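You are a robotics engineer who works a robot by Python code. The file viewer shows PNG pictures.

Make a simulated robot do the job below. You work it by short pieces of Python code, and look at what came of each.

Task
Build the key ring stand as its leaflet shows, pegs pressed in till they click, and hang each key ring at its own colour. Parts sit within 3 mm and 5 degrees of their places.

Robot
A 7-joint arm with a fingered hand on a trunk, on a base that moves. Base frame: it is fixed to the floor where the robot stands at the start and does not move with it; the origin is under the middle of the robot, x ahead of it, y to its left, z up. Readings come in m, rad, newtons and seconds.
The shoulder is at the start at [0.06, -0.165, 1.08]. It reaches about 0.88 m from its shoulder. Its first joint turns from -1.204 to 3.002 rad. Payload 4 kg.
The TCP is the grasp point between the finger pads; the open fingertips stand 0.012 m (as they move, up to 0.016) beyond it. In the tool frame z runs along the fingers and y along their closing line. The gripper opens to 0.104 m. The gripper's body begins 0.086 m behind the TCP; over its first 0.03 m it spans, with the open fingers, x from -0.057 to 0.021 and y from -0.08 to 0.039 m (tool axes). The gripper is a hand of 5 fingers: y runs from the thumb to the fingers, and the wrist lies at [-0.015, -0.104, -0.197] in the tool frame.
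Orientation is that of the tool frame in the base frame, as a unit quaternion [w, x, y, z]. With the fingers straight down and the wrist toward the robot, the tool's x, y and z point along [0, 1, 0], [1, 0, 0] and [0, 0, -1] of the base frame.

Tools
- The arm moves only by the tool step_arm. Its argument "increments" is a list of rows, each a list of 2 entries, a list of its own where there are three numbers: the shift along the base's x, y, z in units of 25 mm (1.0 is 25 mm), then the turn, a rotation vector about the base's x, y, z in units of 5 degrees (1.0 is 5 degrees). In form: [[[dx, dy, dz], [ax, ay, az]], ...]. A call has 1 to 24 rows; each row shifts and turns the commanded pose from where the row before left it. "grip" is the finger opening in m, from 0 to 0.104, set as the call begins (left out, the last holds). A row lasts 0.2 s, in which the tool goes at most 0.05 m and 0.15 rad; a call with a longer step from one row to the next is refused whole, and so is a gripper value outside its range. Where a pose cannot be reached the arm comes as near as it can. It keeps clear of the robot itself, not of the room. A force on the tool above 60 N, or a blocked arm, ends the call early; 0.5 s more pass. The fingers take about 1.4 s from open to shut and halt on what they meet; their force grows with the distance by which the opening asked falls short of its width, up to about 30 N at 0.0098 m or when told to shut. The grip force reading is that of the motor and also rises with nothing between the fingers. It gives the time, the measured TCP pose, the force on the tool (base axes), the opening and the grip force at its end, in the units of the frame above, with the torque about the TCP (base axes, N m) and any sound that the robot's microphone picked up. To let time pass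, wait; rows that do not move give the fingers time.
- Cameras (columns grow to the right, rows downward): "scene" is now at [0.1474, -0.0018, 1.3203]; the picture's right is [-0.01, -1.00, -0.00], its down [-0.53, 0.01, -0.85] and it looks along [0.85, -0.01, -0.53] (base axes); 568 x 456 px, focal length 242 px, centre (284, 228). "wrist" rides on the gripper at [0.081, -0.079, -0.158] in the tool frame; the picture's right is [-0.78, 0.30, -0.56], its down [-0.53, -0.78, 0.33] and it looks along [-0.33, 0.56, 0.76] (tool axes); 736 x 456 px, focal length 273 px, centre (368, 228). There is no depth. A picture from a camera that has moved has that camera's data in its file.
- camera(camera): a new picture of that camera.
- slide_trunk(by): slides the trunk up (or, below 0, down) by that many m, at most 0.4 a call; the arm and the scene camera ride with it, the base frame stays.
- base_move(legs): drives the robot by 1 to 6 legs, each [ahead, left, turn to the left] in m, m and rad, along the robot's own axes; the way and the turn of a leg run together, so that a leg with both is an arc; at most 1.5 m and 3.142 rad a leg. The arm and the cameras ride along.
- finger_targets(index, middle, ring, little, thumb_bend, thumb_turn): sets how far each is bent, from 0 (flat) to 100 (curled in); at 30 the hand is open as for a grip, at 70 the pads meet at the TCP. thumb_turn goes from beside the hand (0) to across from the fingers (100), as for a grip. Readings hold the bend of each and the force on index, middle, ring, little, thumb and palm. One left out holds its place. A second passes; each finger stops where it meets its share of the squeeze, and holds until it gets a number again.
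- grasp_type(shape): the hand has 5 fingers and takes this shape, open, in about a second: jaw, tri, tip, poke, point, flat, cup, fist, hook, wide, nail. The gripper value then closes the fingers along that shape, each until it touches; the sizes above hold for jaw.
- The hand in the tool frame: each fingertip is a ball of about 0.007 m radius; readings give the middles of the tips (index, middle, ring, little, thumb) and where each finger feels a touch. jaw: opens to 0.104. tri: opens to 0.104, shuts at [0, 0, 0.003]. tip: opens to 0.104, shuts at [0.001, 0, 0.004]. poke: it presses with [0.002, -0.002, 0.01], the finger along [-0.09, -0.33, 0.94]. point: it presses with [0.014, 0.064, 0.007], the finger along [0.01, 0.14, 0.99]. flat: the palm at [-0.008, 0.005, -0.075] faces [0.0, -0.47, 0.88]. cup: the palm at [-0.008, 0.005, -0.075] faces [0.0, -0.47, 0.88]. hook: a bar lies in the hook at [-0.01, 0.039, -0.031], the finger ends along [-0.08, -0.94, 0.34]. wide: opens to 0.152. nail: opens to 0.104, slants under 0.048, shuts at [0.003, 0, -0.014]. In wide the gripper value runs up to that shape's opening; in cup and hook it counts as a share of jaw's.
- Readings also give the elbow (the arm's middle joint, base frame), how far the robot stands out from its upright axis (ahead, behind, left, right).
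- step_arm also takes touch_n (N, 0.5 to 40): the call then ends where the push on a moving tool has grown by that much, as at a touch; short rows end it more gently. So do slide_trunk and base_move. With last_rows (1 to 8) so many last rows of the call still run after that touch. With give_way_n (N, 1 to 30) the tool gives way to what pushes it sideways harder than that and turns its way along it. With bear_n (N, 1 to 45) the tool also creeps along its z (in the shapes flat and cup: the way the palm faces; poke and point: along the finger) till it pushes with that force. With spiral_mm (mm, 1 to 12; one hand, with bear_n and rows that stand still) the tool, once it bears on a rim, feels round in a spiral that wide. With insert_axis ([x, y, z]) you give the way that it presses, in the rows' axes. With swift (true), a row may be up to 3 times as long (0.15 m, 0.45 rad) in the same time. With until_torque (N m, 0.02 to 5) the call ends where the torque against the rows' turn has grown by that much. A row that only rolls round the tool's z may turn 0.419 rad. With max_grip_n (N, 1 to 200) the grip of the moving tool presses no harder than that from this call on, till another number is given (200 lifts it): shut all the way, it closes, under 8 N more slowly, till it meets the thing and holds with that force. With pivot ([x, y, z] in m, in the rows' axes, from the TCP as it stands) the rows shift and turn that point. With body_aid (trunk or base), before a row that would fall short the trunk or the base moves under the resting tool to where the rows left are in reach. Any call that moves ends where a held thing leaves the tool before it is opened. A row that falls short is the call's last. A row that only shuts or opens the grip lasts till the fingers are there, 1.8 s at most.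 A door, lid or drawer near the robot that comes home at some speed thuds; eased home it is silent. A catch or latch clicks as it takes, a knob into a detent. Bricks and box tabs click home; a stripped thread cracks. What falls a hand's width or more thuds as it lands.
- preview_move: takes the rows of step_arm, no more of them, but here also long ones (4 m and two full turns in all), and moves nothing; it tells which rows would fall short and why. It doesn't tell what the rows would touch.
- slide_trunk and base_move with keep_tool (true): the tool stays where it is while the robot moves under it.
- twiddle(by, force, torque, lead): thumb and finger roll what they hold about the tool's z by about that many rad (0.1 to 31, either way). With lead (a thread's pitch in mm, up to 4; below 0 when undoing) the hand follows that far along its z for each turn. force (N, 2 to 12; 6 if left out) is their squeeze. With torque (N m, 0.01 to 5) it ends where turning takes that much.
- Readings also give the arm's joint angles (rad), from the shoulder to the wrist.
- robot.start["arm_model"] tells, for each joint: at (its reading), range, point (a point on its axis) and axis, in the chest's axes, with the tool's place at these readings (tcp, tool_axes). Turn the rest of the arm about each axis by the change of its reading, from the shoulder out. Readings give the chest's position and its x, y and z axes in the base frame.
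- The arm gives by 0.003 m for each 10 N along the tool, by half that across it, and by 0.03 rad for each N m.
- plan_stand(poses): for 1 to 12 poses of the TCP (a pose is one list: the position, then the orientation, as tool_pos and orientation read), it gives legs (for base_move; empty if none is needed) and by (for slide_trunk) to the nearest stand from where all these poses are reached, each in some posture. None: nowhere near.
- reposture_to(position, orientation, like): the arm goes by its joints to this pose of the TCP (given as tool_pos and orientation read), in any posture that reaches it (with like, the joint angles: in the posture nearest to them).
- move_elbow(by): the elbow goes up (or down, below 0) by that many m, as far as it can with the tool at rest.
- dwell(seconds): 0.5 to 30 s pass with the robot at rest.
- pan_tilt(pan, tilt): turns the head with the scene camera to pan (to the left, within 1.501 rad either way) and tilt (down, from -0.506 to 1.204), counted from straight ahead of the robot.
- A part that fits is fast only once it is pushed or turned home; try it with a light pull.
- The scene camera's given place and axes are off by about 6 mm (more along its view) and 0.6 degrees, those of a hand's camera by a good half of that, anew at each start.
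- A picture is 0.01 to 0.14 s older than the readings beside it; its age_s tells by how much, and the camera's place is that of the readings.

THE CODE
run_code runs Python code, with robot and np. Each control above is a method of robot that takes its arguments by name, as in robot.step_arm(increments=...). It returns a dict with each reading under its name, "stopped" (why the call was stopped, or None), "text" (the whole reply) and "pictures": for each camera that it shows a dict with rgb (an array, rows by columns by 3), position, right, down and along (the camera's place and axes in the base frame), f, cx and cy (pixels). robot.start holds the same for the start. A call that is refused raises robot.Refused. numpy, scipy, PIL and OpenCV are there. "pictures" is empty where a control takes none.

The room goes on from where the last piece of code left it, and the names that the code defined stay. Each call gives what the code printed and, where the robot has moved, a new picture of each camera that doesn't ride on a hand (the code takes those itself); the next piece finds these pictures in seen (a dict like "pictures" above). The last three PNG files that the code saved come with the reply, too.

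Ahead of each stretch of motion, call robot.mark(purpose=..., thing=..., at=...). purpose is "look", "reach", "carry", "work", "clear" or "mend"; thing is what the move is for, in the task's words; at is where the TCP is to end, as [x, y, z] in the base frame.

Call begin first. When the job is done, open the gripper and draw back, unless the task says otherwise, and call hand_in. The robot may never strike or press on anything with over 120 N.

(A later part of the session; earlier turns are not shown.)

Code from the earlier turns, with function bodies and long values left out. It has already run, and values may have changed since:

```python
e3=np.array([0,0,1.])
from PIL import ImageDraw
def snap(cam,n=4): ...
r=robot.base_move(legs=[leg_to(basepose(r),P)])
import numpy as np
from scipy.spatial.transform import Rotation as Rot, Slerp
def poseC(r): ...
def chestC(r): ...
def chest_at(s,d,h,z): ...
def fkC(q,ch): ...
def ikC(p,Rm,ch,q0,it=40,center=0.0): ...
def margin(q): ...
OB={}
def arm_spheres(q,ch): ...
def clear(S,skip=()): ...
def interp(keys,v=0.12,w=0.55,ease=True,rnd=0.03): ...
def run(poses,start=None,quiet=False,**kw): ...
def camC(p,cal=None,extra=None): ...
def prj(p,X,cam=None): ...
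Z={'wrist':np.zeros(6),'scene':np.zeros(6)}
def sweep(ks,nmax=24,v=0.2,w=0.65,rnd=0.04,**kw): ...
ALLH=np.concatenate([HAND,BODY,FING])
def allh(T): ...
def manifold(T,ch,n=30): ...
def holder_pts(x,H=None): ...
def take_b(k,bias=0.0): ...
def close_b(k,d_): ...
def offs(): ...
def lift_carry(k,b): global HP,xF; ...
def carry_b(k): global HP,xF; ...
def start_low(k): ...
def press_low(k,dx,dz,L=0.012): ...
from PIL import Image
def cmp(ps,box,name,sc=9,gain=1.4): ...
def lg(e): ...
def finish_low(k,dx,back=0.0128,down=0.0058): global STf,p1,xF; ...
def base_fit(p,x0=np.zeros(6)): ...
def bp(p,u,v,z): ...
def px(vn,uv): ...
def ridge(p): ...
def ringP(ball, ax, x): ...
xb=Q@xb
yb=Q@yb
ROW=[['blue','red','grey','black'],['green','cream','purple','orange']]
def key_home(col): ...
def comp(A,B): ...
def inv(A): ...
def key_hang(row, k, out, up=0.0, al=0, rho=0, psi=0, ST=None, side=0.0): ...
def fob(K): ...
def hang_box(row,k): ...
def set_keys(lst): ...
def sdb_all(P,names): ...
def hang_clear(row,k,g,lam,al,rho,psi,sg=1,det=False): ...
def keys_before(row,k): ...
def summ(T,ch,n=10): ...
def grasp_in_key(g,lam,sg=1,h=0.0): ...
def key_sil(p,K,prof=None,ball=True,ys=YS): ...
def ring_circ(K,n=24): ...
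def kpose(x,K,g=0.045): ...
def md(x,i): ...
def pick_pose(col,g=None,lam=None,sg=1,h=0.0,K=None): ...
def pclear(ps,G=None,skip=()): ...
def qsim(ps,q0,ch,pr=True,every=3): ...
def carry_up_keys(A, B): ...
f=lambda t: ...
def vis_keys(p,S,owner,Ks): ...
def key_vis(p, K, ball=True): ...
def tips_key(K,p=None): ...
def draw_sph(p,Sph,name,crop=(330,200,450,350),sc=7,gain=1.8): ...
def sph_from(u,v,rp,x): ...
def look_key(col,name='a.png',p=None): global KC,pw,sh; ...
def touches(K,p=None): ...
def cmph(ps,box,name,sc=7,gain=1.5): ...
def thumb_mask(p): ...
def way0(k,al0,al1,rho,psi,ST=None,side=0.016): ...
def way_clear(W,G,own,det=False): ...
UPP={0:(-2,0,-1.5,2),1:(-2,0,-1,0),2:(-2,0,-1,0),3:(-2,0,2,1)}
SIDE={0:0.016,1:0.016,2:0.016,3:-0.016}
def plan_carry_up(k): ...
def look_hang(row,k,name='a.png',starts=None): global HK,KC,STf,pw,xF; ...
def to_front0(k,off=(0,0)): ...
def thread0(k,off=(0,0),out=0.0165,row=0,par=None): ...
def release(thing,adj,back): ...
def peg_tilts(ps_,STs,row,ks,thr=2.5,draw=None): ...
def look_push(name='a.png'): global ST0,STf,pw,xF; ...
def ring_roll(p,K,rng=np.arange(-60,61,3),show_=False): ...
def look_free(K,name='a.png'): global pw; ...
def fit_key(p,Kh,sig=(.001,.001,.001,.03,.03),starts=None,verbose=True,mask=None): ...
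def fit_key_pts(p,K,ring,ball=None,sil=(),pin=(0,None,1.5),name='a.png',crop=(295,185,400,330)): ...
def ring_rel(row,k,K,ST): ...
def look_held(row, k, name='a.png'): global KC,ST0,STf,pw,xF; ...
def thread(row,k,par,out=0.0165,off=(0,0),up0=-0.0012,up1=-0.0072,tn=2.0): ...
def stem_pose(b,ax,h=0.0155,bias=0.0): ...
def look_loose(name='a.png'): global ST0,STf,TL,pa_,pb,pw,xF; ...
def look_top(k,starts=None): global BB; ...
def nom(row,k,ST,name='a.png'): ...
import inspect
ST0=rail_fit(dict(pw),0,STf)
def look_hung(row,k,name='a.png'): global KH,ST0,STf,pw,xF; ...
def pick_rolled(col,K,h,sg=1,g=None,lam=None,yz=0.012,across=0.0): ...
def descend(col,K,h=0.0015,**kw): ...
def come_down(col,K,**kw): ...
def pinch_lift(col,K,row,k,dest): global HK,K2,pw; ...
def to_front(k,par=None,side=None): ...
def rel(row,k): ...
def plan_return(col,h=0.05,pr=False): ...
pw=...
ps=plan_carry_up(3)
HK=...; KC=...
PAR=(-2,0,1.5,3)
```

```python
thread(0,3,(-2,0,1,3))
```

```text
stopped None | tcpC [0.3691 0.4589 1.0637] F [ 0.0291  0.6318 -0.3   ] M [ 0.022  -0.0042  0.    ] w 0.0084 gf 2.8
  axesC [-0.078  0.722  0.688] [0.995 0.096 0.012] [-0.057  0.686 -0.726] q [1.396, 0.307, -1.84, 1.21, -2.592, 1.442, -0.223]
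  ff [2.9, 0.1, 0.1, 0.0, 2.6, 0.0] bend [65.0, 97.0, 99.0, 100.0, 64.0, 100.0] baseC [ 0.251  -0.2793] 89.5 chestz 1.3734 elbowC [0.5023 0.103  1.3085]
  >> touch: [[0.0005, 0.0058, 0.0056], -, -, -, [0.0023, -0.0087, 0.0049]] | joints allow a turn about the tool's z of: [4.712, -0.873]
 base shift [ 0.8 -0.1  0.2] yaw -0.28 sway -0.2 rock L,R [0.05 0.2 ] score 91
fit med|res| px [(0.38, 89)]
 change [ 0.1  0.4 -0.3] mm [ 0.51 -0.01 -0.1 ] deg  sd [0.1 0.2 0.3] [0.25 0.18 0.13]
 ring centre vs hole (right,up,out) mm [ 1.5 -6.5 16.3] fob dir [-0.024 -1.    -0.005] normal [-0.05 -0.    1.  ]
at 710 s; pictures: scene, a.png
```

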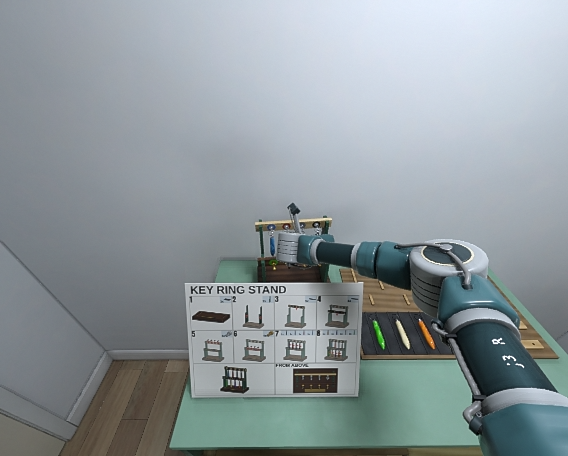

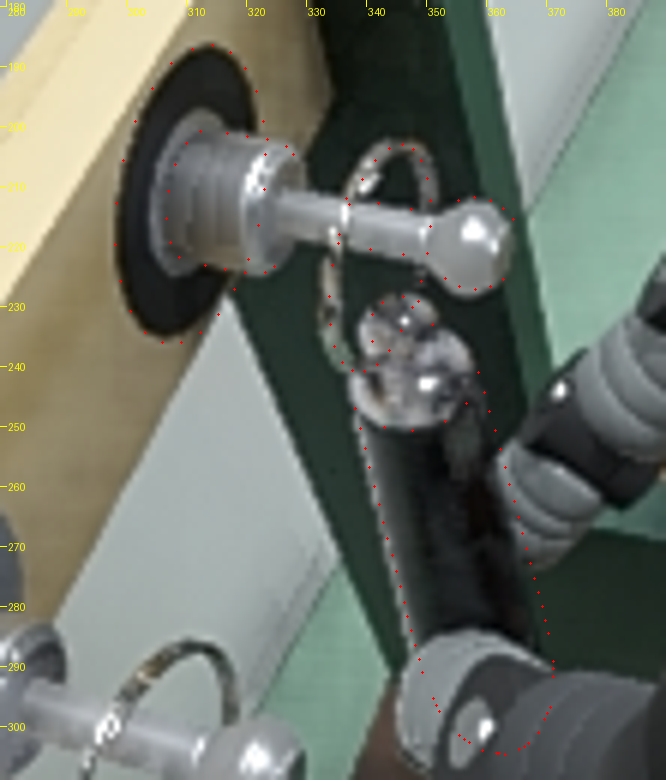

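```python
release('black key ring',-e3*0.0012-xb*0.001,-yb*0.024+e3*0.028)
hang_box(0,3);look_hung(0,3)
Image.fromarray(pw['rgb']).resize((1472,912),Image.LANCZOS).save('b.png')
```

```text
stopped None | tcpC [0.3705 0.4341 1.0907] F [ 0.138   0.2469 -0.7   ] M [ 0.0151 -0.0165  0.02  ] w 0.0253 gf 0.1
  axesC [-0.076  0.725  0.685] [0.995 0.095 0.011] [-0.057  0.682 -0.729] q [1.443, 0.375, -1.829, 1.377, -2.569, 1.538, -0.208]
  ff [0.1, 0.0, 0.0, 0.0, 0.1, 0.0] bend [59.0, 93.0, 95.0, 96.0, 60.0, 100.0] baseC [ 0.251  -0.2793] 89.5 chestz 1.3734 elbowC [0.523  0.1006 1.325 ]
  >> joints allow a turn about the tool's z of: [4.538, -0.873]
 base shift [-0.  -1.1  0.7] yaw -0.28 sway -0.05 rock L,R [0.04 0.25] score 118
fit med|res| px [(0.44, 94)]
 change [ 0.2  0.2 -0. ] mm [0.23 0.11 0.02] deg  sd [0.1 0.3 0.3] [0.27 0.21 0.17]
 key change [ 0.3  0.1 -0.4] [1.8 0.2] score 26 of 64 | pinch in key [ 1.2 24.5 28.9] t in tool [-0.705 -0.006  0.709]
 ring centre vs hole (right,up,out) mm [-0.4 -7.9 15. ] fob dir [ 0.005 -0.999  0.031] normal [-0.    0.03  1.  ]
0 3 tilt right,up deg [-1.5 -1. ] sd [1.2 1.8] base [ 0.   0.1 -0.2] score 33 of 53
at 713 s; pictures: scene, a.png, b.png
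```

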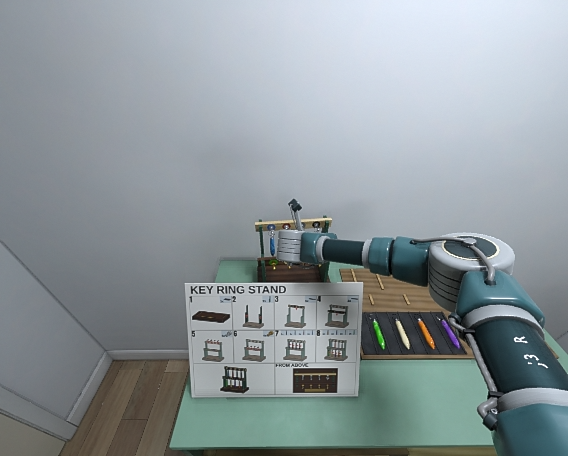

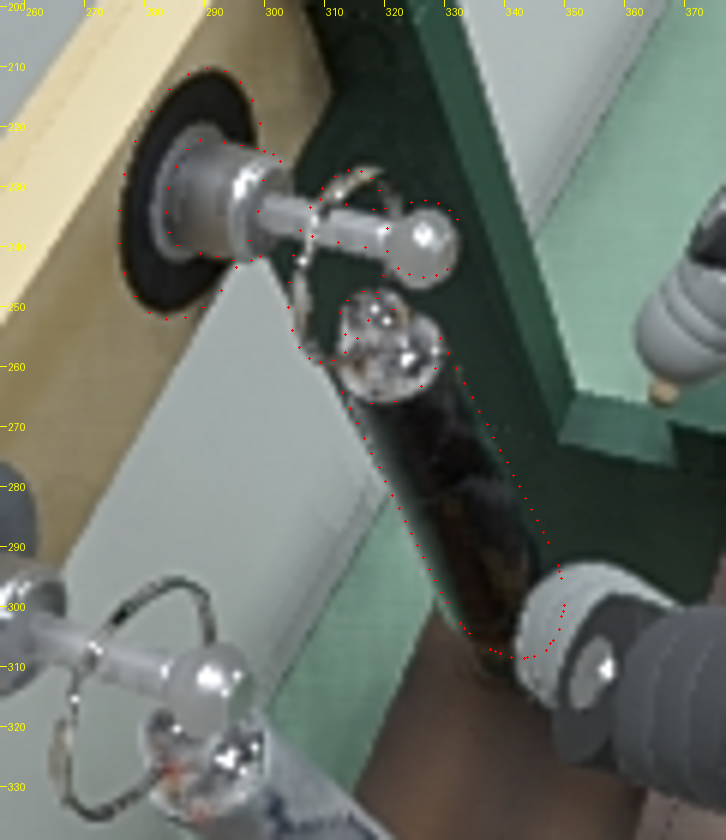

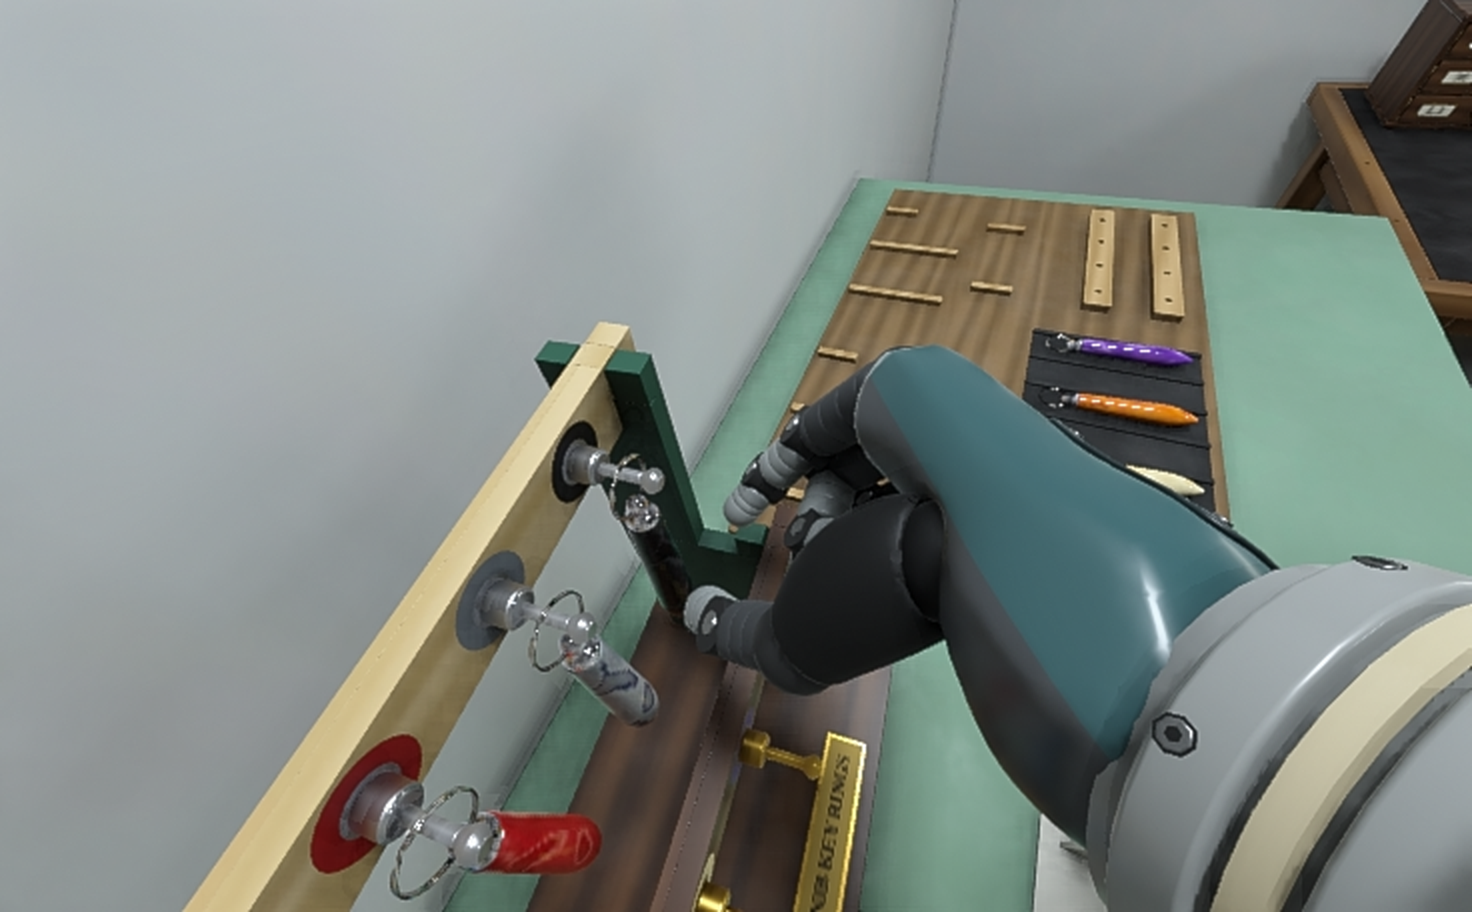

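```python
print({k_:(np.round(v[0],3).tolist(),np.round(v[2],3).tolist()) for k_,v in OB.items()})
import itertools,time
t0=time.time();BEST={}
for k in range(4):
    keys_before(1,k);res=[]
    for g,lam,al,rho,psi in itertools.product((0.05,0.056,0.062),(15,21,27,33),(0,3,7),(-6,-3,0,5,10),(-25,-20,-15,-10,-5,0,5)):
        c=hang_clear(1,k,g,lam,al,rho,psi,-1);res.append((c,g,lam,al,rho,psi))
    BEST[k]=res
    for psi in (-25,-20,-15,-10,-5,0,5):
        b=max([x for x in res if x[5]==psi],key=lambda x:x[0][0]);print(k,b)
    print(time.time()-t0)
```

```text
{'counter': ([0.538, 0.279, 0.87], [0.538, 0.291, 0.011]), 'wall': ([0.5, 0.638, 1.25], [1.5, 0.062, 1.25]), 'tray': ([0.755, 0.332, 0.89], [0.275, 0.167, 0.01]), 'leaflet': ([0.236, 0.164, 1.014], [0.211, 0.003, 0.153]), 'PL0': ([0.192, 0.443, 0.968], [0.08, 0.05, 0.005]), 'PL1': ([0.189, 0.473, 1.016], [0.128, 0.02, 0.005]), 'PR0': ([0.401, 0.461, 0.968], [0.08, 0.05, 0.005]), 'PR1': ([0.399, 0.491, 1.016], [0.128, 0.02, 0.005]), 'base': ([0.298, 0.44, 0.897], [0.13, 0.08, 0.016]), 'toprail': ([0.293, 0.481, 1.13], [0.122, 0.015, 0.006]), 'lowrail': ([0.299, 0.421, 1.034], [0.122, 0.015, 0.006]), 'rings': ([0.632, 0.25, 0.899], [0.145, 0.065, 0.01]), 'sp0': ([0.224, 0.452, 1.13], [0.004, 0.016, 0.004]), 'sp1': ([0.272, 0.457, 1.13], [0.004, 0.016, 0.004]), 'sp2': ([0.319, 0.461, 1.13], [0.004, 0.016, 0.004]), 'foot': ([0.237, 0.182, 0.884], [0.211, 0.093, 0.003]), 'ribR': ([0.364, 0.218, 0.982], [0.003, 0.02, 0.107]), 'ribL': ([0.109, 0.218, 0.982], [0.003, 0.02, 0.107]), 'sp3': ([0.367, 0.466, 1.13], [0.004, 0.016, 0.004]), 'bp0': ([0.229, 0.393, 1.034], [0.004, 0.016, 0.004]), 'bp1': ([0.277, 0.397, 1.034], [0.004, 0.016, 0.004]), 'bp2': ([0.325, 0.401, 1.034], [0.004, 0.016, 0.004]), 'bp3': ([0.373, 0.406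, 1.034], [0.004, 0.016, 0.004]), 'key00': ([0.224, 0.451, 1.07], [0.009, 0.009, 0.055]), 'key01': ([0.272, 0.455, 1.07], [0.009, 0.009, 0.055]), 'key02': ([0.319, 0.46, 1.07], [0.009, 0.009, 0.055]), 'key03': ([0.367, 0.464, 1.07], [0.009, 0.009, 0.055])}
0 ((0.0134, 'fob-bp0', -1), 0.05, 21, 7, 5, -25)
0 ((0.0043, 'leaflet', 0), 0.062, 27, 3, 0, -20)
0 ((-0.0078, 'ribR', 12), 0.062, 33, 3, 0, -15)
0 ((-0.0184, 'ribR', 12), 0.062, 33, 0, 10, -10)
0 ((-0.0213, 'leaflet', 0), 0.056, 33, 7, 10, -5)
0 ((-0.0337, 'ribR', 0), 0.056, 33, 7, 10, 0)
0 ((-0.0356, 'ribR', 0), 0.062, 15, 0, 10, 5)
4.8957414627075195
1 ((0.0134, 'fob-bp1', -1), 0.05, 15, 7, -3, -25)
1 ((0.0129, 'fob-bp1', -1), 0.062, 21, 0, 0, -20)
1 ((0.0043, 'key10', 24), 0.056, 15, 3, 10, -15)
1 ((-0.0012, 'leaflet', 0), 0.062, 33, 0, 10, -10)
1 ((-0.0126, 'leaflet', 0), 0.062, 33, 0, 10, -5)
1 ((-0.0232, 'leaflet', 0), 0.062, 33, 0, 10, 0)
1 ((-0.0328, 'leaflet', 0), 0.062, 33, 0, 10, 5)
11.707302331924438
2 ((0.0134, 'fob-bp2', -1), 0.05, 15, 7, -3, -25)
2 ((0.0134, 'fob-bp2', -1), 0.05, 15, 7, -3, -20)
2 ((0.0134, 'fob-bp2', -1), 0.056, 15, 7, 0, -15)
2 ((0.007, 'leaflet', 0), 0.062, 21, 0, 5, -10)
2 ((-0.0026, 'leaflet', 0), 0.062, 33, 0, 10, -5)
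2 ((-0.0172, 'leaflet', 0), 0.062, 33, 0, 10, 0)
2 ((-0.0279, 'leaflet', 0), 0.062, 15, 0, 10, 5)
18.65667963027954
3 ((0.0112, 'PR0', 35), 0.062, 21, 7, 10, -25)
3 ((0.0099, 'key12', 24), 0.062, 21, 7, 10, -20)
3 ((0.011, 'PR0', 34), 0.062, 21, 7, 5, -15)
3 ((0.0099, 'key12', 24), 0.05, 15, 7, 5, -10)
3 ((0.0087, 'key12', 24), 0.05, 15, 7, 5, -5)
3 ((0.0073, 'key12', 24), 0.056, 27, 7, 5, 0)
3 ((0.0013, 'bp3', 43), 0.056, 33, 7, 10, 5)
24.545615673065186
at 713 s; pictures: none, as the robot has not moved
```

```python
for k,psis in ((0,(-24,-22,-20)),(1,(-18,-16)),(2,(-13,-11)),(3,(-5,-2,0))):
    keys_before(1,k)
    for psi in psis:
        res=[]
        for g,lam,al,rho in itertools.product((0.052,0.056,0.06),(18,21,24,27),(0,2,4),(-3,0,3,6)):
            res.append((hang_clear(1,k,g,lam,al,rho,psi,-1),g,lam,al,rho))
        res.sort(key=lambda x:-x[0][0]);print(k,psi,res[:3])
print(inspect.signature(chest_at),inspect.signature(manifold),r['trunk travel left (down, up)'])
```

```text
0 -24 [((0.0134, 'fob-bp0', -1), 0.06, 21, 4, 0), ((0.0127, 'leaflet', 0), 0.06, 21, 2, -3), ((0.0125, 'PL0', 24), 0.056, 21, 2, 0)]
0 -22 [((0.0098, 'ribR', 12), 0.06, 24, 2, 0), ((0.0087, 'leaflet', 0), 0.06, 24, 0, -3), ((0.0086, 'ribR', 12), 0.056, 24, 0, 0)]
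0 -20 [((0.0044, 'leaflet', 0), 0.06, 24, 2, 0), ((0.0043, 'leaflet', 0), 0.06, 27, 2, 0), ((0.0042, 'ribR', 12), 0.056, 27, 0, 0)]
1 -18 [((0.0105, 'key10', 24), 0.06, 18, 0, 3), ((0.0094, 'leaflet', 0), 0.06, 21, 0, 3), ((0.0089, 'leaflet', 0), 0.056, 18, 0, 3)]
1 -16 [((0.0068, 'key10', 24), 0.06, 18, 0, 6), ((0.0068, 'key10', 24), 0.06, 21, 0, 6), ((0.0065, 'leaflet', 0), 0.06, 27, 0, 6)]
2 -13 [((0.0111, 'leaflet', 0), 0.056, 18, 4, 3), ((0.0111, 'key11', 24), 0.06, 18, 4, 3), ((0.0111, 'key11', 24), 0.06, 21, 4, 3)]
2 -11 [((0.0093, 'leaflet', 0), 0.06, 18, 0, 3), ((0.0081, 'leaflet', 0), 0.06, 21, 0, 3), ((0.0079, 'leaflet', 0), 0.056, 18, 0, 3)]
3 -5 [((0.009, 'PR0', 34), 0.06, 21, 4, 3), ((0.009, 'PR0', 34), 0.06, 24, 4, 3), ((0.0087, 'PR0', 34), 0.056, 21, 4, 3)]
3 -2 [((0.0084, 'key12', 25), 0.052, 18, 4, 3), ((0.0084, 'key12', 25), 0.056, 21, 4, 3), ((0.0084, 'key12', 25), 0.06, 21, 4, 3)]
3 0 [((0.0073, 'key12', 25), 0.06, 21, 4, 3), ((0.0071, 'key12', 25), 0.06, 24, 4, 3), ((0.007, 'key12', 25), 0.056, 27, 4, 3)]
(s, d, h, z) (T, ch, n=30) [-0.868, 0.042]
at 713 s; pictures: none, as the robot has not moved
```

```python
keys_before(1,0)
G=grasp_in_key(0.058,24,-1);Th=comp(key_hang(1,0,0.037,0.0,2,0,-23),G)
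for s in (0.45,0.52,0.60):
  for z in (1.37,1.25):
    print('base',s,z,'hang0');summ(Th,chest_at(s,-0.274,90,z))
for s in (0.52,0.60):
  for z in (1.37,):
    for col in ('green','purple'):
      print('base',s,z,col);summ(pick_pose(col,0.058,24,-1),chest_at(s,-0.274,90,z))
```

```text
base 0.45 1.37 hang0
    elbow [0.6  0.02 1.12] clr -0.029 [ 0.72  0.   -0.89  0.91 -1.43  0.59  0.59]
    elbow [0.63 0.06 1.17] clr -0.022 [ 0.94  0.1  -1.42  0.91 -0.66  0.36  0.3 ]
    elbow [0.62 0.09 1.23] clr -0.022 [ 1.15  0.08 -1.89  0.91  0.4   0.33 -0.35]
    elbow [0.59 0.11 1.28] clr -0.029 [ 1.33 -0.03 -2.35  0.91  1.2   0.5  -0.74]
base 0.45 1.25 hang0
    elbow [0.67 0.1  1.13] clr -0.006 [ 1.19  0.23 -1.54  1.25 -1.05  0.25  0.98]
    elbow [0.67 0.11 1.18] clr -0.009 [ 1.37  0.21 -1.85  1.25  0.09  0.15  0.09]
    elbow [0.64 0.12 1.23] clr -0.016 [ 1.54  0.13 -2.14  1.25  1.11  0.27 -0.7 ]
base 0.52 1.37 hang0
    elbow [0.58 0.01 1.13] clr -0.036 [ 0.7  -0.29 -0.53  0.67 -1.76  0.68  0.48]
    elbow [0.62 0.07 1.19] clr -0.023 [ 0.99 -0.12 -1.52  0.67 -0.43  0.36  0.15]
    elbow [0.61 0.09 1.24] clr -0.027 [ 1.2  -0.17 -2.13  0.67  0.78  0.4  -0.46]
base 0.52 1.25 hang0
    elbow [0.68 0.1  1.13] clr -0.005 [ 1.2   0.04 -1.56  1.07 -1.07  0.23  1.02]
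    elbow [0.67 0.12 1.18] clr -0.008 [ 1.37  0.01 -1.88  1.07  0.19  0.14  0.05]
    elbow [0.64 0.12 1.24] clr -0.019 [ 1.57 -0.1  -2.27  1.07  1.35  0.32 -0.73]
base 0.6 1.37 hang0
    none
base 0.6 1.25 hang0
    elbow [0.67 0.09 1.13] clr -0.009 [ 1.17 -0.23 -1.49  0.75 -1.03  0.28  0.89]
    elbow [0.66 0.1  1.18] clr -0.013 [ 1.37 -0.26 -1.97  0.75  0.29  0.2   0.07]
base 0.52 1.37 green
    elbow [0.74 0.02 1.12] clr 0.118 [ 0.7   0.18 -0.55  0.88 -1.88  1.62  2.01]
    elbow [0.79 0.05 1.18] clr 0.118 [ 0.93  0.36 -1.26  0.88 -1.24  1.32  2.01]
    elbow [0.79 0.08 1.24] clr 0.118 [ 1.18  0.36 -1.86  0.88 -0.68  1.12  1.86]
base 0.52 1.37 purple
    elbow [0.79 0.02 1.15] clr 0.128 [ 0.76  0.33 -0.08  0.6  -2.22  1.9   1.56]
    elbow [0.85 0.03 1.21] clr 0.128 [ 0.96  0.57 -1.24  0.6  -1.15  1.58  1.6 ]
    elbow [0.84 0.07 1.26] clr 0.128 [ 1.24  0.54 -2.22  0.6  -0.31  1.41  1.41]
base 0.6 1.37 green
    elbow [0.71 0.01 1.12] clr 0.118 [ 0.67 -0.17 -0.03  0.8  -2.5   1.73  1.93]
    elbow [0.81 0.06 1.17] clr 0.118 [ 0.93  0.19 -1.22  0.8  -1.33  1.28  2.09]
    elbow [0.81 0.09 1.23] clr 0.118 [ 1.15  0.2  -1.81  0.8  -0.74  1.08  1.96]
    elbow [0.78 0.12 1.28] clr 0.118 [ 1.36  0.08 -2.44  0.8  -0.    0.99  1.68]
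base 0.6 1.37 purple
    elbow [0.83 0.01 1.12] clr 0.128 [ 0.67  0.2  -0.04  0.8  -2.27  1.9   1.72]
    elbow [0.91 0.02 1.17] clr 0.128 [ 0.84  0.5  -0.95  0.8  -1.41  1.56  1.82]
    elbow [0.93 0.05 1.23] clr 0.128 [ 1.07  0.56 -1.59  0.8  -0.88  1.36  1.73]
    elbow [0.91 0.08 1.28] clr 0.128 [ 1.32  0.47 -2.32  0.8  -0.22  1.22  1.5 ]
at 713 s; pictures: none, as the robot has not moved
```

```python
print(r['stands out'])
q=np.array(r['joint angles']);print(np.round(arm_spheres(q,chestC(r)),3))
print(np.round(allh((np.zeros(3),np.eye(3))),3))
```

```text
[0.731, 0.24, 0.24, 0.349]
[[ 0.418 -0.218  1.373  0.06 ]
 [ 0.433 -0.173  1.366  0.06 ]
 [ 0.449 -0.127  1.36   0.061]
 [ 0.464 -0.081  1.353  0.061]
 [ 0.48  -0.036  1.346  0.061]
 [ 0.495  0.01   1.34   0.061]
 [ 0.511  0.056  1.333  0.062]
 [ 0.526  0.101  1.326  0.062]
 [ 0.526  0.101  1.326  0.062]
 [ 0.49   0.135  1.31   0.058]
 [ 0.454  0.169  1.293  0.055]
 [ 0.454  0.169  1.293  0.05 ]
 [ 0.425  0.187  1.281  0.049]
 [ 0.396  0.205  1.27   0.048]
 [ 0.366  0.223  1.258  0.048]
 [ 0.337  0.241  1.247  0.047]
 [ 0.308  0.259  1.236  0.046]
 [ 0.278  0.277  1.224  0.045]]
[[-0.015 -0.104 -0.197  0.055]
 [-0.015 -0.09  -0.178  0.05 ]
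 [-0.015 -0.076 -0.16   0.045]
 [-0.015 -0.062 -0.141  0.04 ]
 [ 0.    -0.045 -0.115  0.024]
 [ 0.001 -0.025 -0.105  0.023]
 [ 0.001 -0.005 -0.095  0.021]
 [ 0.002  0.015 -0.085  0.02 ]
 [-0.035 -0.045 -0.115  0.024]
 [-0.036 -0.025 -0.107  0.023]
 [-0.037 -0.005 -0.098  0.021]
 [-0.038  0.015 -0.09   0.02 ]
 [ 0.085 -0.085 -0.167  0.022]
 [ 0.045 -0.08  -0.16   0.015]
 [-0.046  0.022 -0.075  0.012]
 [-0.046  0.    -0.085  0.012]
 [-0.046 -0.03  -0.1    0.012]
 [-0.046  0.025 -0.095  0.012]
 [-0.046 -0.055 -0.12   0.012]
 [ 0.011  0.022 -0.075  0.012]
 [ 0.011  0.    -0.085  0.012]
 [ 0.011 -0.03  -0.1    0.012]
 [ 0.011  0.025 -0.095  0.012]
 [ 0.011 -0.055 -0.12   0.012]
 [ 0.     0.018  0.004  0.006]
 [ 0.002  0.024 -0.008  0.007]
 [ 0.003  0.026 -0.015  0.008]
 [ 0.004  0.028 -0.022  0.008]
 [ 0.005  0.032 -0.03   0.008]
 [ 0.007  0.036 -0.037  0.009]
 [ 0.008  0.036 -0.042  0.01 ]
 [ 0.009  0.036 -0.048  0.01 ]
 [ 0.009  0.032 -0.062  0.012]
 [ 0.01   0.028 -0.075  0.013]
 [ 0.    -0.02   0.003  0.008]
 [ 0.    -0.025 -0.009  0.009]
 [ 0.    -0.027 -0.015  0.009]
 [ 0.    -0.029 -0.022  0.009]
 [ 0.    -0.032 -0.033  0.01 ]
 [ 0.    -0.035 -0.048  0.014]
 [ 0.    -0.038 -0.062  0.02 ]
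 [-0.009  0.003 -0.033  0.009]
 [-0.024  0.002 -0.042  0.009]
 [-0.04   0.    -0.05   0.009]
 [-0.009  0.028 -0.03   0.009]
 [-0.026  0.025 -0.04   0.009]
 [-0.043  0.022 -0.05   0.009]]
at 713 s; pictures: none, as the robot has not moved
```

```python
keys_before(1,0)
def bestq(T,ch,n=6,q6min=0.25):
    M=[q for q in manifold(T,ch,n) if margin(q)>0.15 and q[5]>q6min]
    if not M: return None
    cs=[(clear(arm_spheres(q,ch)),q) for q in M];c,q=max(cs,key=lambda a:a[0][0]);return c,q.round(2),fkC(q,ch)[2][3].round(2)
t0=time.time()
for (lam,al,rho,psi) in ((24,2,0,-23),(21,2,-3,-26),(21,4,-3,-30)):
  G=grasp_in_key(0.058,lam,-1);Th=comp(key_hang(1,0,0.037,0.0,al,rho,psi),G);print(lam,al,rho,psi,hang_clear(1,0,0.058,lam,al,rho,psi,-1),'wrist',(Th[0]+Th[1]@ALLH[0,:3]).round(3))
  for s in (0.45,0.52,0.58):
    for z in (1.25,1.15,1.08):
      print('  base',s,z,bestq(Th,chest_at(s,-0.274,90,z)))
print(time.time()-t0)
```

```text
24 2 0 -23 (0.011, 'bp0', 43) wrist [0.412 0.273 1.063]
  base 0.45 1.25 ((-0.006, 'leaflet'), array([ 1.06,  0.22, -1.34,  1.25, -1.36,  0.37,  1.13]), array([0.67, 0.08, 1.09]))
  base 0.45 1.15 ((0.003, 'leaflet'), array([ 1.15,  0.23, -1.2 ,  1.38, -1.64,  0.53,  1.48]), array([0.68, 0.09, 1.02]))
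  base 0.45 1.08 ((0.008, 'leaflet'), array([ 1.22,  0.22, -1.1 ,  1.42, -1.7 ,  0.66,  1.6 ]), array([0.67, 0.1 , 0.97]))
  base 0.52 1.25 ((-0.005, 'leaflet'), array([ 1.08,  0.02, -1.36,  1.07, -1.4 ,  0.34,  1.16]), array([0.67, 0.09, 1.1 ]))
  base 0.52 1.15 ((0.005, 'leaflet'), array([ 1.24,  0.07, -1.32,  1.22, -1.63,  0.44,  1.54]), array([0.69, 0.11, 1.04]))
  base 0.52 1.08 ((0.01, 'leaflet'), array([ 1.3 ,  0.06, -1.21,  1.25, -1.71,  0.57,  1.65]), array([0.68, 0.12, 1.  ]))
  base 0.58 1.25 ((-0.007, 'leaflet'), array([ 1.1 , -0.17, -1.34,  0.85, -1.34,  0.34,  1.06]), array([0.67, 0.08, 1.1 ]))
  base 0.58 1.15 ((0.003, 'leaflet'), array([ 1.26, -0.11, -1.33,  1.02, -1.61,  0.42,  1.5 ]), array([0.69, 0.11, 1.05]))
  base 0.58 1.08 ((0.008, 'leaflet'), array([ 1.37, -0.11, -1.29,  1.06, -1.66,  0.51,  1.63]), array([0.69, 0.12, 1.02]))
21 2 -3 -26 (0.0129, 'fob-bp0', -1) wrist [0.418 0.278 1.06 ]
  base 0.45 1.25 ((0.001, 'leaflet'), array([ 1.08,  0.23, -1.36,  1.23, -1.22,  0.38,  0.92]), array([0.67, 0.08, 1.1 ]))
  base 0.45 1.15 ((0.01, 'leaflet'), array([ 1.13,  0.24, -1.17,  1.37, -1.57,  0.57,  1.31]), array([0.68, 0.09, 1.01]))
  base 0.45 1.08 ((0.015, 'leaflet'), array([ 1.2 ,  0.22, -1.07,  1.41, -1.65,  0.69,  1.44]), array([0.67, 0.1 , 0.97]))
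  base 0.52 1.25 ((0.002, 'leaflet'), array([ 1.06,  0.02, -1.3 ,  1.06, -1.36,  0.4 ,  0.98]), array([0.67, 0.08, 1.09]))
  base 0.52 1.15 ((0.012, 'leaflet'), array([ 1.21,  0.07, -1.28,  1.21, -1.57,  0.48,  1.36]), array([0.69, 0.11, 1.04]))
  base 0.52 1.08 ((0.017, 'leaflet'), array([ 1.28,  0.06, -1.18,  1.25, -1.66,  0.6 ,  1.49]), array([0.69, 0.11, 0.99]))
  base 0.58 1.25 ((-0.0, 'leaflet'), array([ 1.1 , -0.16, -1.36,  0.83, -1.22,  0.36,  0.86]), array([0.67, 0.08, 1.1 ]))
  base 0.58 1.15 ((0.011, 'leaflet'), array([ 1.27, -0.1 , -1.36,  1.01, -1.47,  0.41,  1.31]), array([0.69, 0.11, 1.06]))
  base 0.58 1.08 ((0.015, 'leaflet'), array([ 1.35, -0.1 , -1.26,  1.06, -1.59,  0.53,  1.47]), array([0.69, 0.12, 1.01]))
21 4 -3 -30 (0.0131, 'fob-bp0', -1) wrist [0.424 0.291 1.066]
  base 0.45 1.25 ((0.008, 'leaflet'), array([ 1.03,  0.2 , -1.23,  1.18, -1.26,  0.55,  0.87]), array([0.66, 0.08, 1.08]))
  base 0.45 1.15 ((0.017, 'leaflet'), array([ 1.12,  0.21, -1.11,  1.32, -1.48,  0.68,  1.19]), array([0.67, 0.09, 1.01]))
  base 0.45 1.08 ((0.023, 'leaflet'), array([ 1.19,  0.2 , -1.02,  1.35, -1.55,  0.79,  1.32]), array([0.66, 0.1 , 0.97]))
  base 0.52 1.25 ((0.01, 'leaflet'), array([ 1.12,  0.03, -1.38,  1.01, -1.11,  0.45,  0.82]), array([0.67, 0.09, 1.11]))
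  base 0.52 1.15 ((0.019, 'leaflet'), array([ 1.18,  0.05, -1.19,  1.16, -1.48,  0.6 ,  1.21]), array([0.68, 0.1 , 1.03]))
  base 0.52 1.08 ((0.024, 'leaflet'), array([ 1.26,  0.03, -1.1 ,  1.19, -1.57,  0.71,  1.34]), array([0.68, 0.11, 0.99]))
  base 0.58 1.25 ((0.007, 'leaflet'), array([ 1.09, -0.18, -1.25,  0.78, -1.23,  0.51,  0.78]), array([0.66, 0.08, 1.1 ]))
  base 0.58 1.15 ((0.018, 'leaflet'), array([ 1.24, -0.12, -1.24,  0.96, -1.42,  0.56,  1.16]), array([0.68, 0.1 , 1.05]))
  base 0.58 1.08 ((0.023, 'leaflet'), array([ 1.32, -0.13, -1.16,  1.  , -1.52,  0.66,  1.31]), array([0.68, 0.11, 1.01]))
11.04784369468689
at 713 s; pictures: none, as the robot has not moved
```

```python
ps_=snap('scene',3);im=Image.fromarray(ps_['rgb']).crop((250,170,568,400));sc=4;im=im.resize((im.width*sc,im.height*sc),Image.LANCZOS);d_=ImageDraw.Draw(im)
S=np.r_[arm_spheres(np.array(r['joint angles']),chestC(r))[7:],allh(poseC(r))[[0,1,2,3,12,13]]];cam=camC(ps_,Z);uv=prj(ps_,S[:,:3]);dist=(S[:,:3]-cam[0])@cam[1][:,2]
for (u,v),rr,dd in zip(uv,S[:,3],dist):
    R_=rr*ps_['f']/dd*sc;x,y=(u-250)*sc,(v-170)*sc;d_.ellipse([x-R_,y-R_,x+R_,y+R_],outline=(255,0,0))
im.save('a.png');print(dist.round(2))
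```

```text
[0.36 0.36 0.39 0.43 0.43 0.45 0.47 0.49 0.51 0.54 0.56 0.56 0.58 0.6  0.62 0.61 0.61]
at 713 s; pictures: a.png
```

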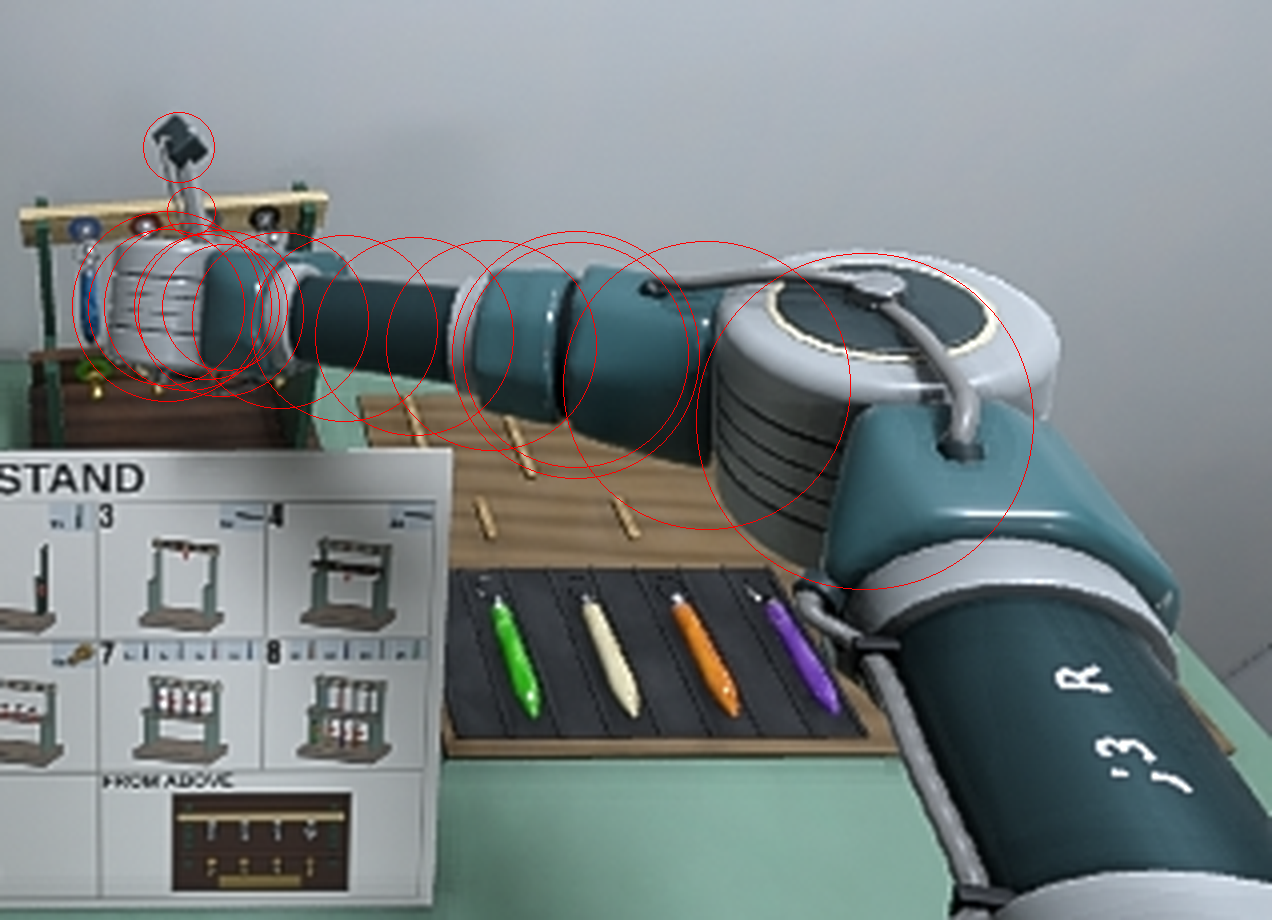

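```python
G1,L1=0.057,22
LOW={0:(2,-1,-23),1:(1,2,-17),2:(2,3,-12),3:(4,3,-3)}
def low_keys(k,G,A,par=None,ST=None):
    al,rho,psi=par or LOW[k]
    kh=lambda out,up,sd,ps_,al_=al:comp(key_hang(1,k,out,up,al_,rho,ps_,ST,sd),G)
    sdR=0.048*(3-k)+0.075
    B0=kh(0.056,0.022,sdR,psi*0.6-2,al+14)
    KK=[(A[0]+[0,0,0.02],A[1]),B0]
    if k<3: KK.append(kh(0.047,0.006,sdR-0.075,psi))
    if k<2: KK.append(kh(0.044,0.003,0.035,psi))
    if k==3: KK.append(kh(0.044,0.004,0.028,psi))
    KK.append(kh(0.039,0.001,0,psi));return KK
def simq(ps,q0,ch):
    Q=qsim(ps,q0,ch,pr=False);print('   q end',Q[-1,:7].round(2),'elbow',Q[-1,8:11].round(2),'ikerr %.4f'%Q[:,7].max(),'min clr',Q[:,11].min(),'min q6 %.2f'%Q[:,5].min(),'margin %.2f'%min(margin(q) for q in Q[:,:7]),'min elbow z %.2f'%Q[:,10].min());return Q[-1,:7]
set_keys([(0,j) for j in range(4)])
Bh=poseC(r);A=pick_pose('green',G1,L1,-1,h=0.06)
rv=Rot.from_matrix(A[1]@Bh[1].T).as_rotvec();an=np.linalg.norm(rv);ax=rv/an
if (Rot.from_rotvec(ax*an/2).as_matrix()@Bh[1])[1,1]<0: ax=-ax;an=2*np.pi-an
f=lambda t:Rot.from_rotvec(ax*an*t).as_matrix()@Bh[1];print(ax,np.degrees(an))
KK=[(Bh[0]+xb*0.025-yb*0.01+e3*0.04,Bh[1]),(np.array([0.47,0.414,1.15]),f(0.12)),(np.array([0.54,0.36,1.10]),f(0.5)),(np.array([0.55,0.26,1.02]),f(0.85)),A]
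psA=sweep(KK,v=0.17,w=0.62);print(len(psA),sorted(pclear(psA))[:5]);Q=qsim(psA,r['joint angles'],chestC(r));q=Q[-1,:7]
for sB,zB in ((0.50,1.18),):
    q=Q[-1,:7]
    for t in np.linspace(0,1,8): q,e=ikC(A[0],A[1],chest_at(0.251+(sB-0.251)*t,-0.277,90,1.373),q)
    print('after base',q.round(2),e)
    for t in np.linspace(0,1,8): q,e=ikC(A[0],A[1],chest_at(sB,-0.277,90,1.373+(zB-1.373)*t),q)
    ch=chest_at(sB,-0.277,90,zB);print('after trunk',q.round(2),e,fkC(q,ch)[2][3].round(2))
    G=grasp_in_key(G1,L1,-1)
    for k in range(4):
        col=ROW[1][k];keys_before(1,k);P=pick_pose(col,G1,L1,-1,h=0.003);P1=(P[0]+e3*0.02,P[1])
        print(col,hang_clear(1,k,G1,L1,*LOW[k],-1),pclear([P],skip=('rings','tray')))
        q=simq(interp([A,P,P1],0.1,0.5),q,ch)
        KK=low_keys(k,G,P1);ps=interp([P1]+KK,0.15,0.55,rnd=0.03);print('   ',len(ps),sorted(pclear(ps[2:],G))[:4]);q=simq(ps,q,ch)
        if k<3:
            A=pick_pose(ROW[1][k+1],G1,L1,-1,h=0.05);q=simq(interp(KK[::-1][:-1]+[A],0.15,0.55),q,ch)
```

```text
[ 0.0183 -0.1705  0.9852] 172.00837706066923
check: n 24 arm (0.048, 'leaflet', 0) hand (0.037, 'leaflet', 0) ikerr 0.3415 jmargin 0.01 q end [ 0.91  0.58 -0.68  0.61 -1.57  1.73 -2.99] elbow [0.594 0.021 1.207]
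24 [(0.014, 'key03', 34, 0), (0.017, 'sp3', 34, 1), (0.034, 'sp3', 34, 2), (0.044, 'rings', 34, 23), (0.049, 'rings', 34, 22)]
   0 [ 1.46  0.39 -1.82  1.39 -2.56  1.54 -0.22] e 0.0001 elb [0.53 0.1  1.33] clr 0.047
   3 [ 1.57  0.72 -1.87  1.67 -2.63  1.32 -0.42] e 0.0001 elb [0.63 0.05 1.37] clr 0.079
   6 [ 1.62  0.99 -1.97  1.75 -2.75  0.81 -0.72] e 0.0001 elb [ 0.69 -0.02  1.37] clr 0.082
   9 [ 1.74  1.09 -2.19  1.62 -2.68  0.22 -1.07] e 0.0000 elb [ 0.71 -0.05  1.39] clr 0.134
   12 [ 1.88  0.98 -2.55  1.36 -2.71 -0.4  -1.19] e 0.0001 elb [ 0.7  -0.03  1.42] clr 0.194
   15 [ 1.76  0.9  -2.56  1.14 -2.85 -0.83 -1.33] e 0.0084 elb [ 0.68 -0.    1.4 ] clr 0.219
   18 [ 1.66  0.77 -2.56  0.93 -2.85 -1.19 -1.55] e 0.0571 elb [0.65 0.03 1.38] clr 0.214
   21 [ 1.54  0.61 -2.56  0.73 -2.85 -1.44 -1.81] e 0.1105 elb [0.6  0.06 1.35] clr 0.17
   23 [ 1.5   0.55 -2.56  0.68 -2.85 -1.49 -1.9 ] e 0.1325 elb [0.59 0.07 1.34] clr 0.15
after base [ 1.62  0.25 -2.56  1.09 -2.85 -1.01 -1.66] 0.07975452306303212
after trunk [ 2.07  0.33 -2.56  1.37 -2.85 -1.12 -1.45] 0.08686855242914712 [0.76 0.08 1.32]
green (0.0104, 'leaflet', 0) [(0.015, 'counter', 34, 0)]
   q end [ 2.    0.32 -2.56  1.35 -2.85 -1.07 -1.5 ] elbow [0.76 0.09 1.3 ] ikerr 0.0890 min clr 0.151 min q6 -1.11 margin 0.01 min elbow z 1.30
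    23 [(0.008, 'leaflet', 0, 18), (0.009, 'leaflet', 0, 19), (0.009, 'ribR', 1, 20), (0.013, 'fob-bp2', -1, 16)]
   q end [ 1.55  0.1  -1.92  1.25 -2.85 -0.09 -2.99] elbow [0.68 0.12 1.17] ikerr 0.0885 min clr -0.007 min q6 -1.08 margin 0.01 min elbow z 1.17
   q end [ 2.08  0.46 -2.56  1.35 -2.85 -1.22 -1.53] elbow [0.8  0.06 1.32] ikerr 0.1314 min clr -0.002 min q6 -1.22 margin 0.01 min elbow z 1.17
cream (0.0027, 'leaflet', 0) [(0.015, 'counter', 34, 0)]
   q end [ 2.03  0.45 -2.56  1.34 -2.85 -1.18 -1.56] elbow [0.8  0.07 1.3 ] ikerr 0.1318 min clr 0.182 min q6 -1.21 margin 0.01 min elbow z 1.30
    21 [(0.002, 'leaflet', 0, 17), (0.002, 'leaflet', 0, 18), (0.01, 'leaflet', 0, 16), (0.013, 'fob-bp3', -1, 14)]
   q end [ 1.47  0.24 -1.8   1.39 -2.85  0.04 -2.99] elbow [0.73 0.12 1.14] ikerr 0.1318 min clr 0.007 min q6 -1.19 margin 0.01 min elbow z 1.14
   q end [ 2.07  0.68 -2.56  1.14 -2.85 -1.53 -1.65] elbow [0.87 0.03 1.3 ] ikerr 0.1976 min clr 0.012 min q6 -1.53 margin 0.01 min elbow z 1.14
purple (0.0083, 'leaflet', 0) [(0.015, 'counter', 34, 0)]
   q end [ 2.02  0.67 -2.56  1.13 -2.85 -1.49 -1.69] elbow [0.87 0.04 1.28] ikerr 0.1975 min clr 0.195 min q6 -1.53 margin 0.01 min elbow z 1.28
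    20 [(0.008, 'leaflet', 0, 17), (0.011, 'fob-bp2', -1, 16), (0.013, 'fob-bp3', -1, 14), (0.019, 'fob-bp3', -1, 15)]
   q end [ 1.44  0.36 -1.77  1.5  -2.85  0.12 -2.99] elbow [0.76 0.11 1.14] ikerr 0.1974 min clr 0.017 min q6 -1.50 margin 0.01 min elbow z 1.14
   q end [ 2.09  0.58 -2.56  1.28 -2.85 -1.36 -1.58] elbow [0.84 0.04 1.31] ikerr 0.1704 min clr 0.021 min q6 -1.36 margin 0.01 min elbow z 1.14
orange (0.0089, 'key12', 25) [(0.015, 'counter', 34, 0)]
   q end [ 2.04  0.57 -2.56  1.27 -2.85 -1.33 -1.62] elbow [0.84 0.05 1.3 ] ikerr 0.1704 min clr 0.197 min q6 -1.36 margin 0.01 min elbow z 1.29
    18 [(0.011, 'fob-bp3', -1, 14), (0.011, 'fob-bp3', -1, 15), (0.021, 'fob-bp3', -1, 13), (0.03, 'fob-rings', -1, 0)]
   q end [ 1.43  0.45 -1.73  1.62 -2.85  0.3  -2.99] elbow [0.8  0.09 1.13] ikerr 0.1704 min clr 0.026 min q6 -1.33 margin 0.01 min elbow z 1.13
at 713 s; pictures: none, as the robot has not moved
```

```python
ch0=chestC(r);q0=np.array(r['joint angles'])
M=[q for q in manifold(A if False else pick_pose('green',G1,L1,-1,h=0.06),ch0,8) if margin(q)>0.2 and q[5]>0.3]
A=pick_pose('green',G1,L1,-1,h=0.06)
qT=min(M,key=lambda q:np.sum((q-q0)**2));print(qT.round(2),fkC(qT,ch0)[2][3].round(2))
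fj=lambda t:fkC(q0+(qT-q0)*t,ch0)[1]
for t in np.linspace(0,1,6): print(round(t,1),fkC(q0+(qT-q0)*t,ch0)[0].round(3),fj(t).T.round(2).tolist())
KK=[(Bh[0]+xb*0.025-yb*0.01+e3*0.04,Bh[1]),(np.array([0.47,0.412,1.15]),fj(0.12)),(np.array([0.535,0.395,1.14]),fj(0.33)),(np.array([0.56,0.34,1.10]),fj(0.55)),(np.array([0.555,0.26,1.03]),fj(0.8)),A]
psA=sweep(KK,v=0.17,w=0.62);print(len(psA),sorted(pclear(psA))[:5]);Q=qsim(psA,r['joint angles'],chestC(r))
```

```text
[ 0.98  0.68 -1.06  0.69 -1.27  1.7   1.63] [0.62 0.01 1.23]
0.0 [0.37  0.432 1.092] [[-0.08, 0.72, 0.69], [1.0, 0.1, 0.01], [-0.06, 0.68, -0.73]]
0.2 [0.437 0.412 1.048] [[0.56, 0.58, 0.59], [0.83, -0.44, -0.35], [0.05, 0.68, -0.73]]
0.4 [0.49  0.37  1.004] [[0.93, 0.12, 0.35], [0.29, -0.81, -0.5], [0.23, 0.57, -0.79]]
0.6 [0.523 0.316 0.971] [[0.87, -0.46, 0.18], [-0.36, -0.84, -0.41], [0.34, 0.29, -0.9]]
0.8 [0.537 0.265 0.956] [[0.47, -0.86, 0.19], [-0.85, -0.5, -0.18], [0.25, -0.08, -0.96]]
1.0 [0.543 0.231 0.964] [[-0.02, -0.92, 0.4], [-1.0, 0.04, 0.04], [-0.05, -0.4, -0.92]]
check: n 26 arm (0.051, 'leaflet', 0) hand (0.041, 'leaflet', 0) ikerr 0.0001 jmargin 0.36 q end [ 1.25  0.71 -1.84  0.69 -0.67  1.52  1.5 ] elbow [0.625 0.036 1.282]
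26 [(0.015, 'key03', 34, 0), (0.018, 'sp3', 34, 1), (0.038, 'sp3', 34, 2), (0.044, 'rings', 34, 25), (0.049, 'rings', 34, 24)]
   0 [ 1.46  0.41 -1.82  1.41 -2.56  1.54 -0.22] e 0.0000 elb [0.54 0.1  1.33] clr 0.051
   3 [ 1.51  0.58 -1.7   1.49 -2.4   1.63 -0.13] e 0.0000 elb [0.59 0.08 1.35] clr 0.111
   6 [ 1.47  0.61 -1.57  1.37 -2.23  1.71  0.07] e 0.0000 elb [0.6  0.07 1.34] clr 0.132
   9 [ 1.43  0.62 -1.45  1.22 -2.08  1.77  0.28] e 0.0000 elb [0.6  0.07 1.34] clr 0.145
   12 [ 1.38  0.62 -1.36  1.12 -1.93  1.84  0.57] e 0.0000 elb [0.6  0.06 1.32] clr 0.143
   15 [ 1.3   0.64 -1.26  1.03 -1.78  1.87  0.87] e 0.0000 elb [0.61 0.06 1.3 ] clr 0.139
   18 [ 1.19  0.68 -1.16  0.99 -1.63  1.86  1.18] e 0.0000 elb [0.62 0.04 1.28] clr 0.133
   21 [ 1.07  0.7  -1.07  0.89 -1.48  1.8   1.44] e 0.0000 elb [0.62 0.02 1.25] clr 0.138
   24 [ 0.97  0.67 -0.99  0.71 -1.35  1.73  1.62] e 0.0000 elb [0.62 0.01 1.23] clr 0.154
   25 [ 0.96  0.67 -0.98  0.69 -1.34  1.73  1.64] e 0.0001 elb [0.62 0.01 1.22] clr 0.157
at 713 s; pictures: none, as the robot has not moved
```

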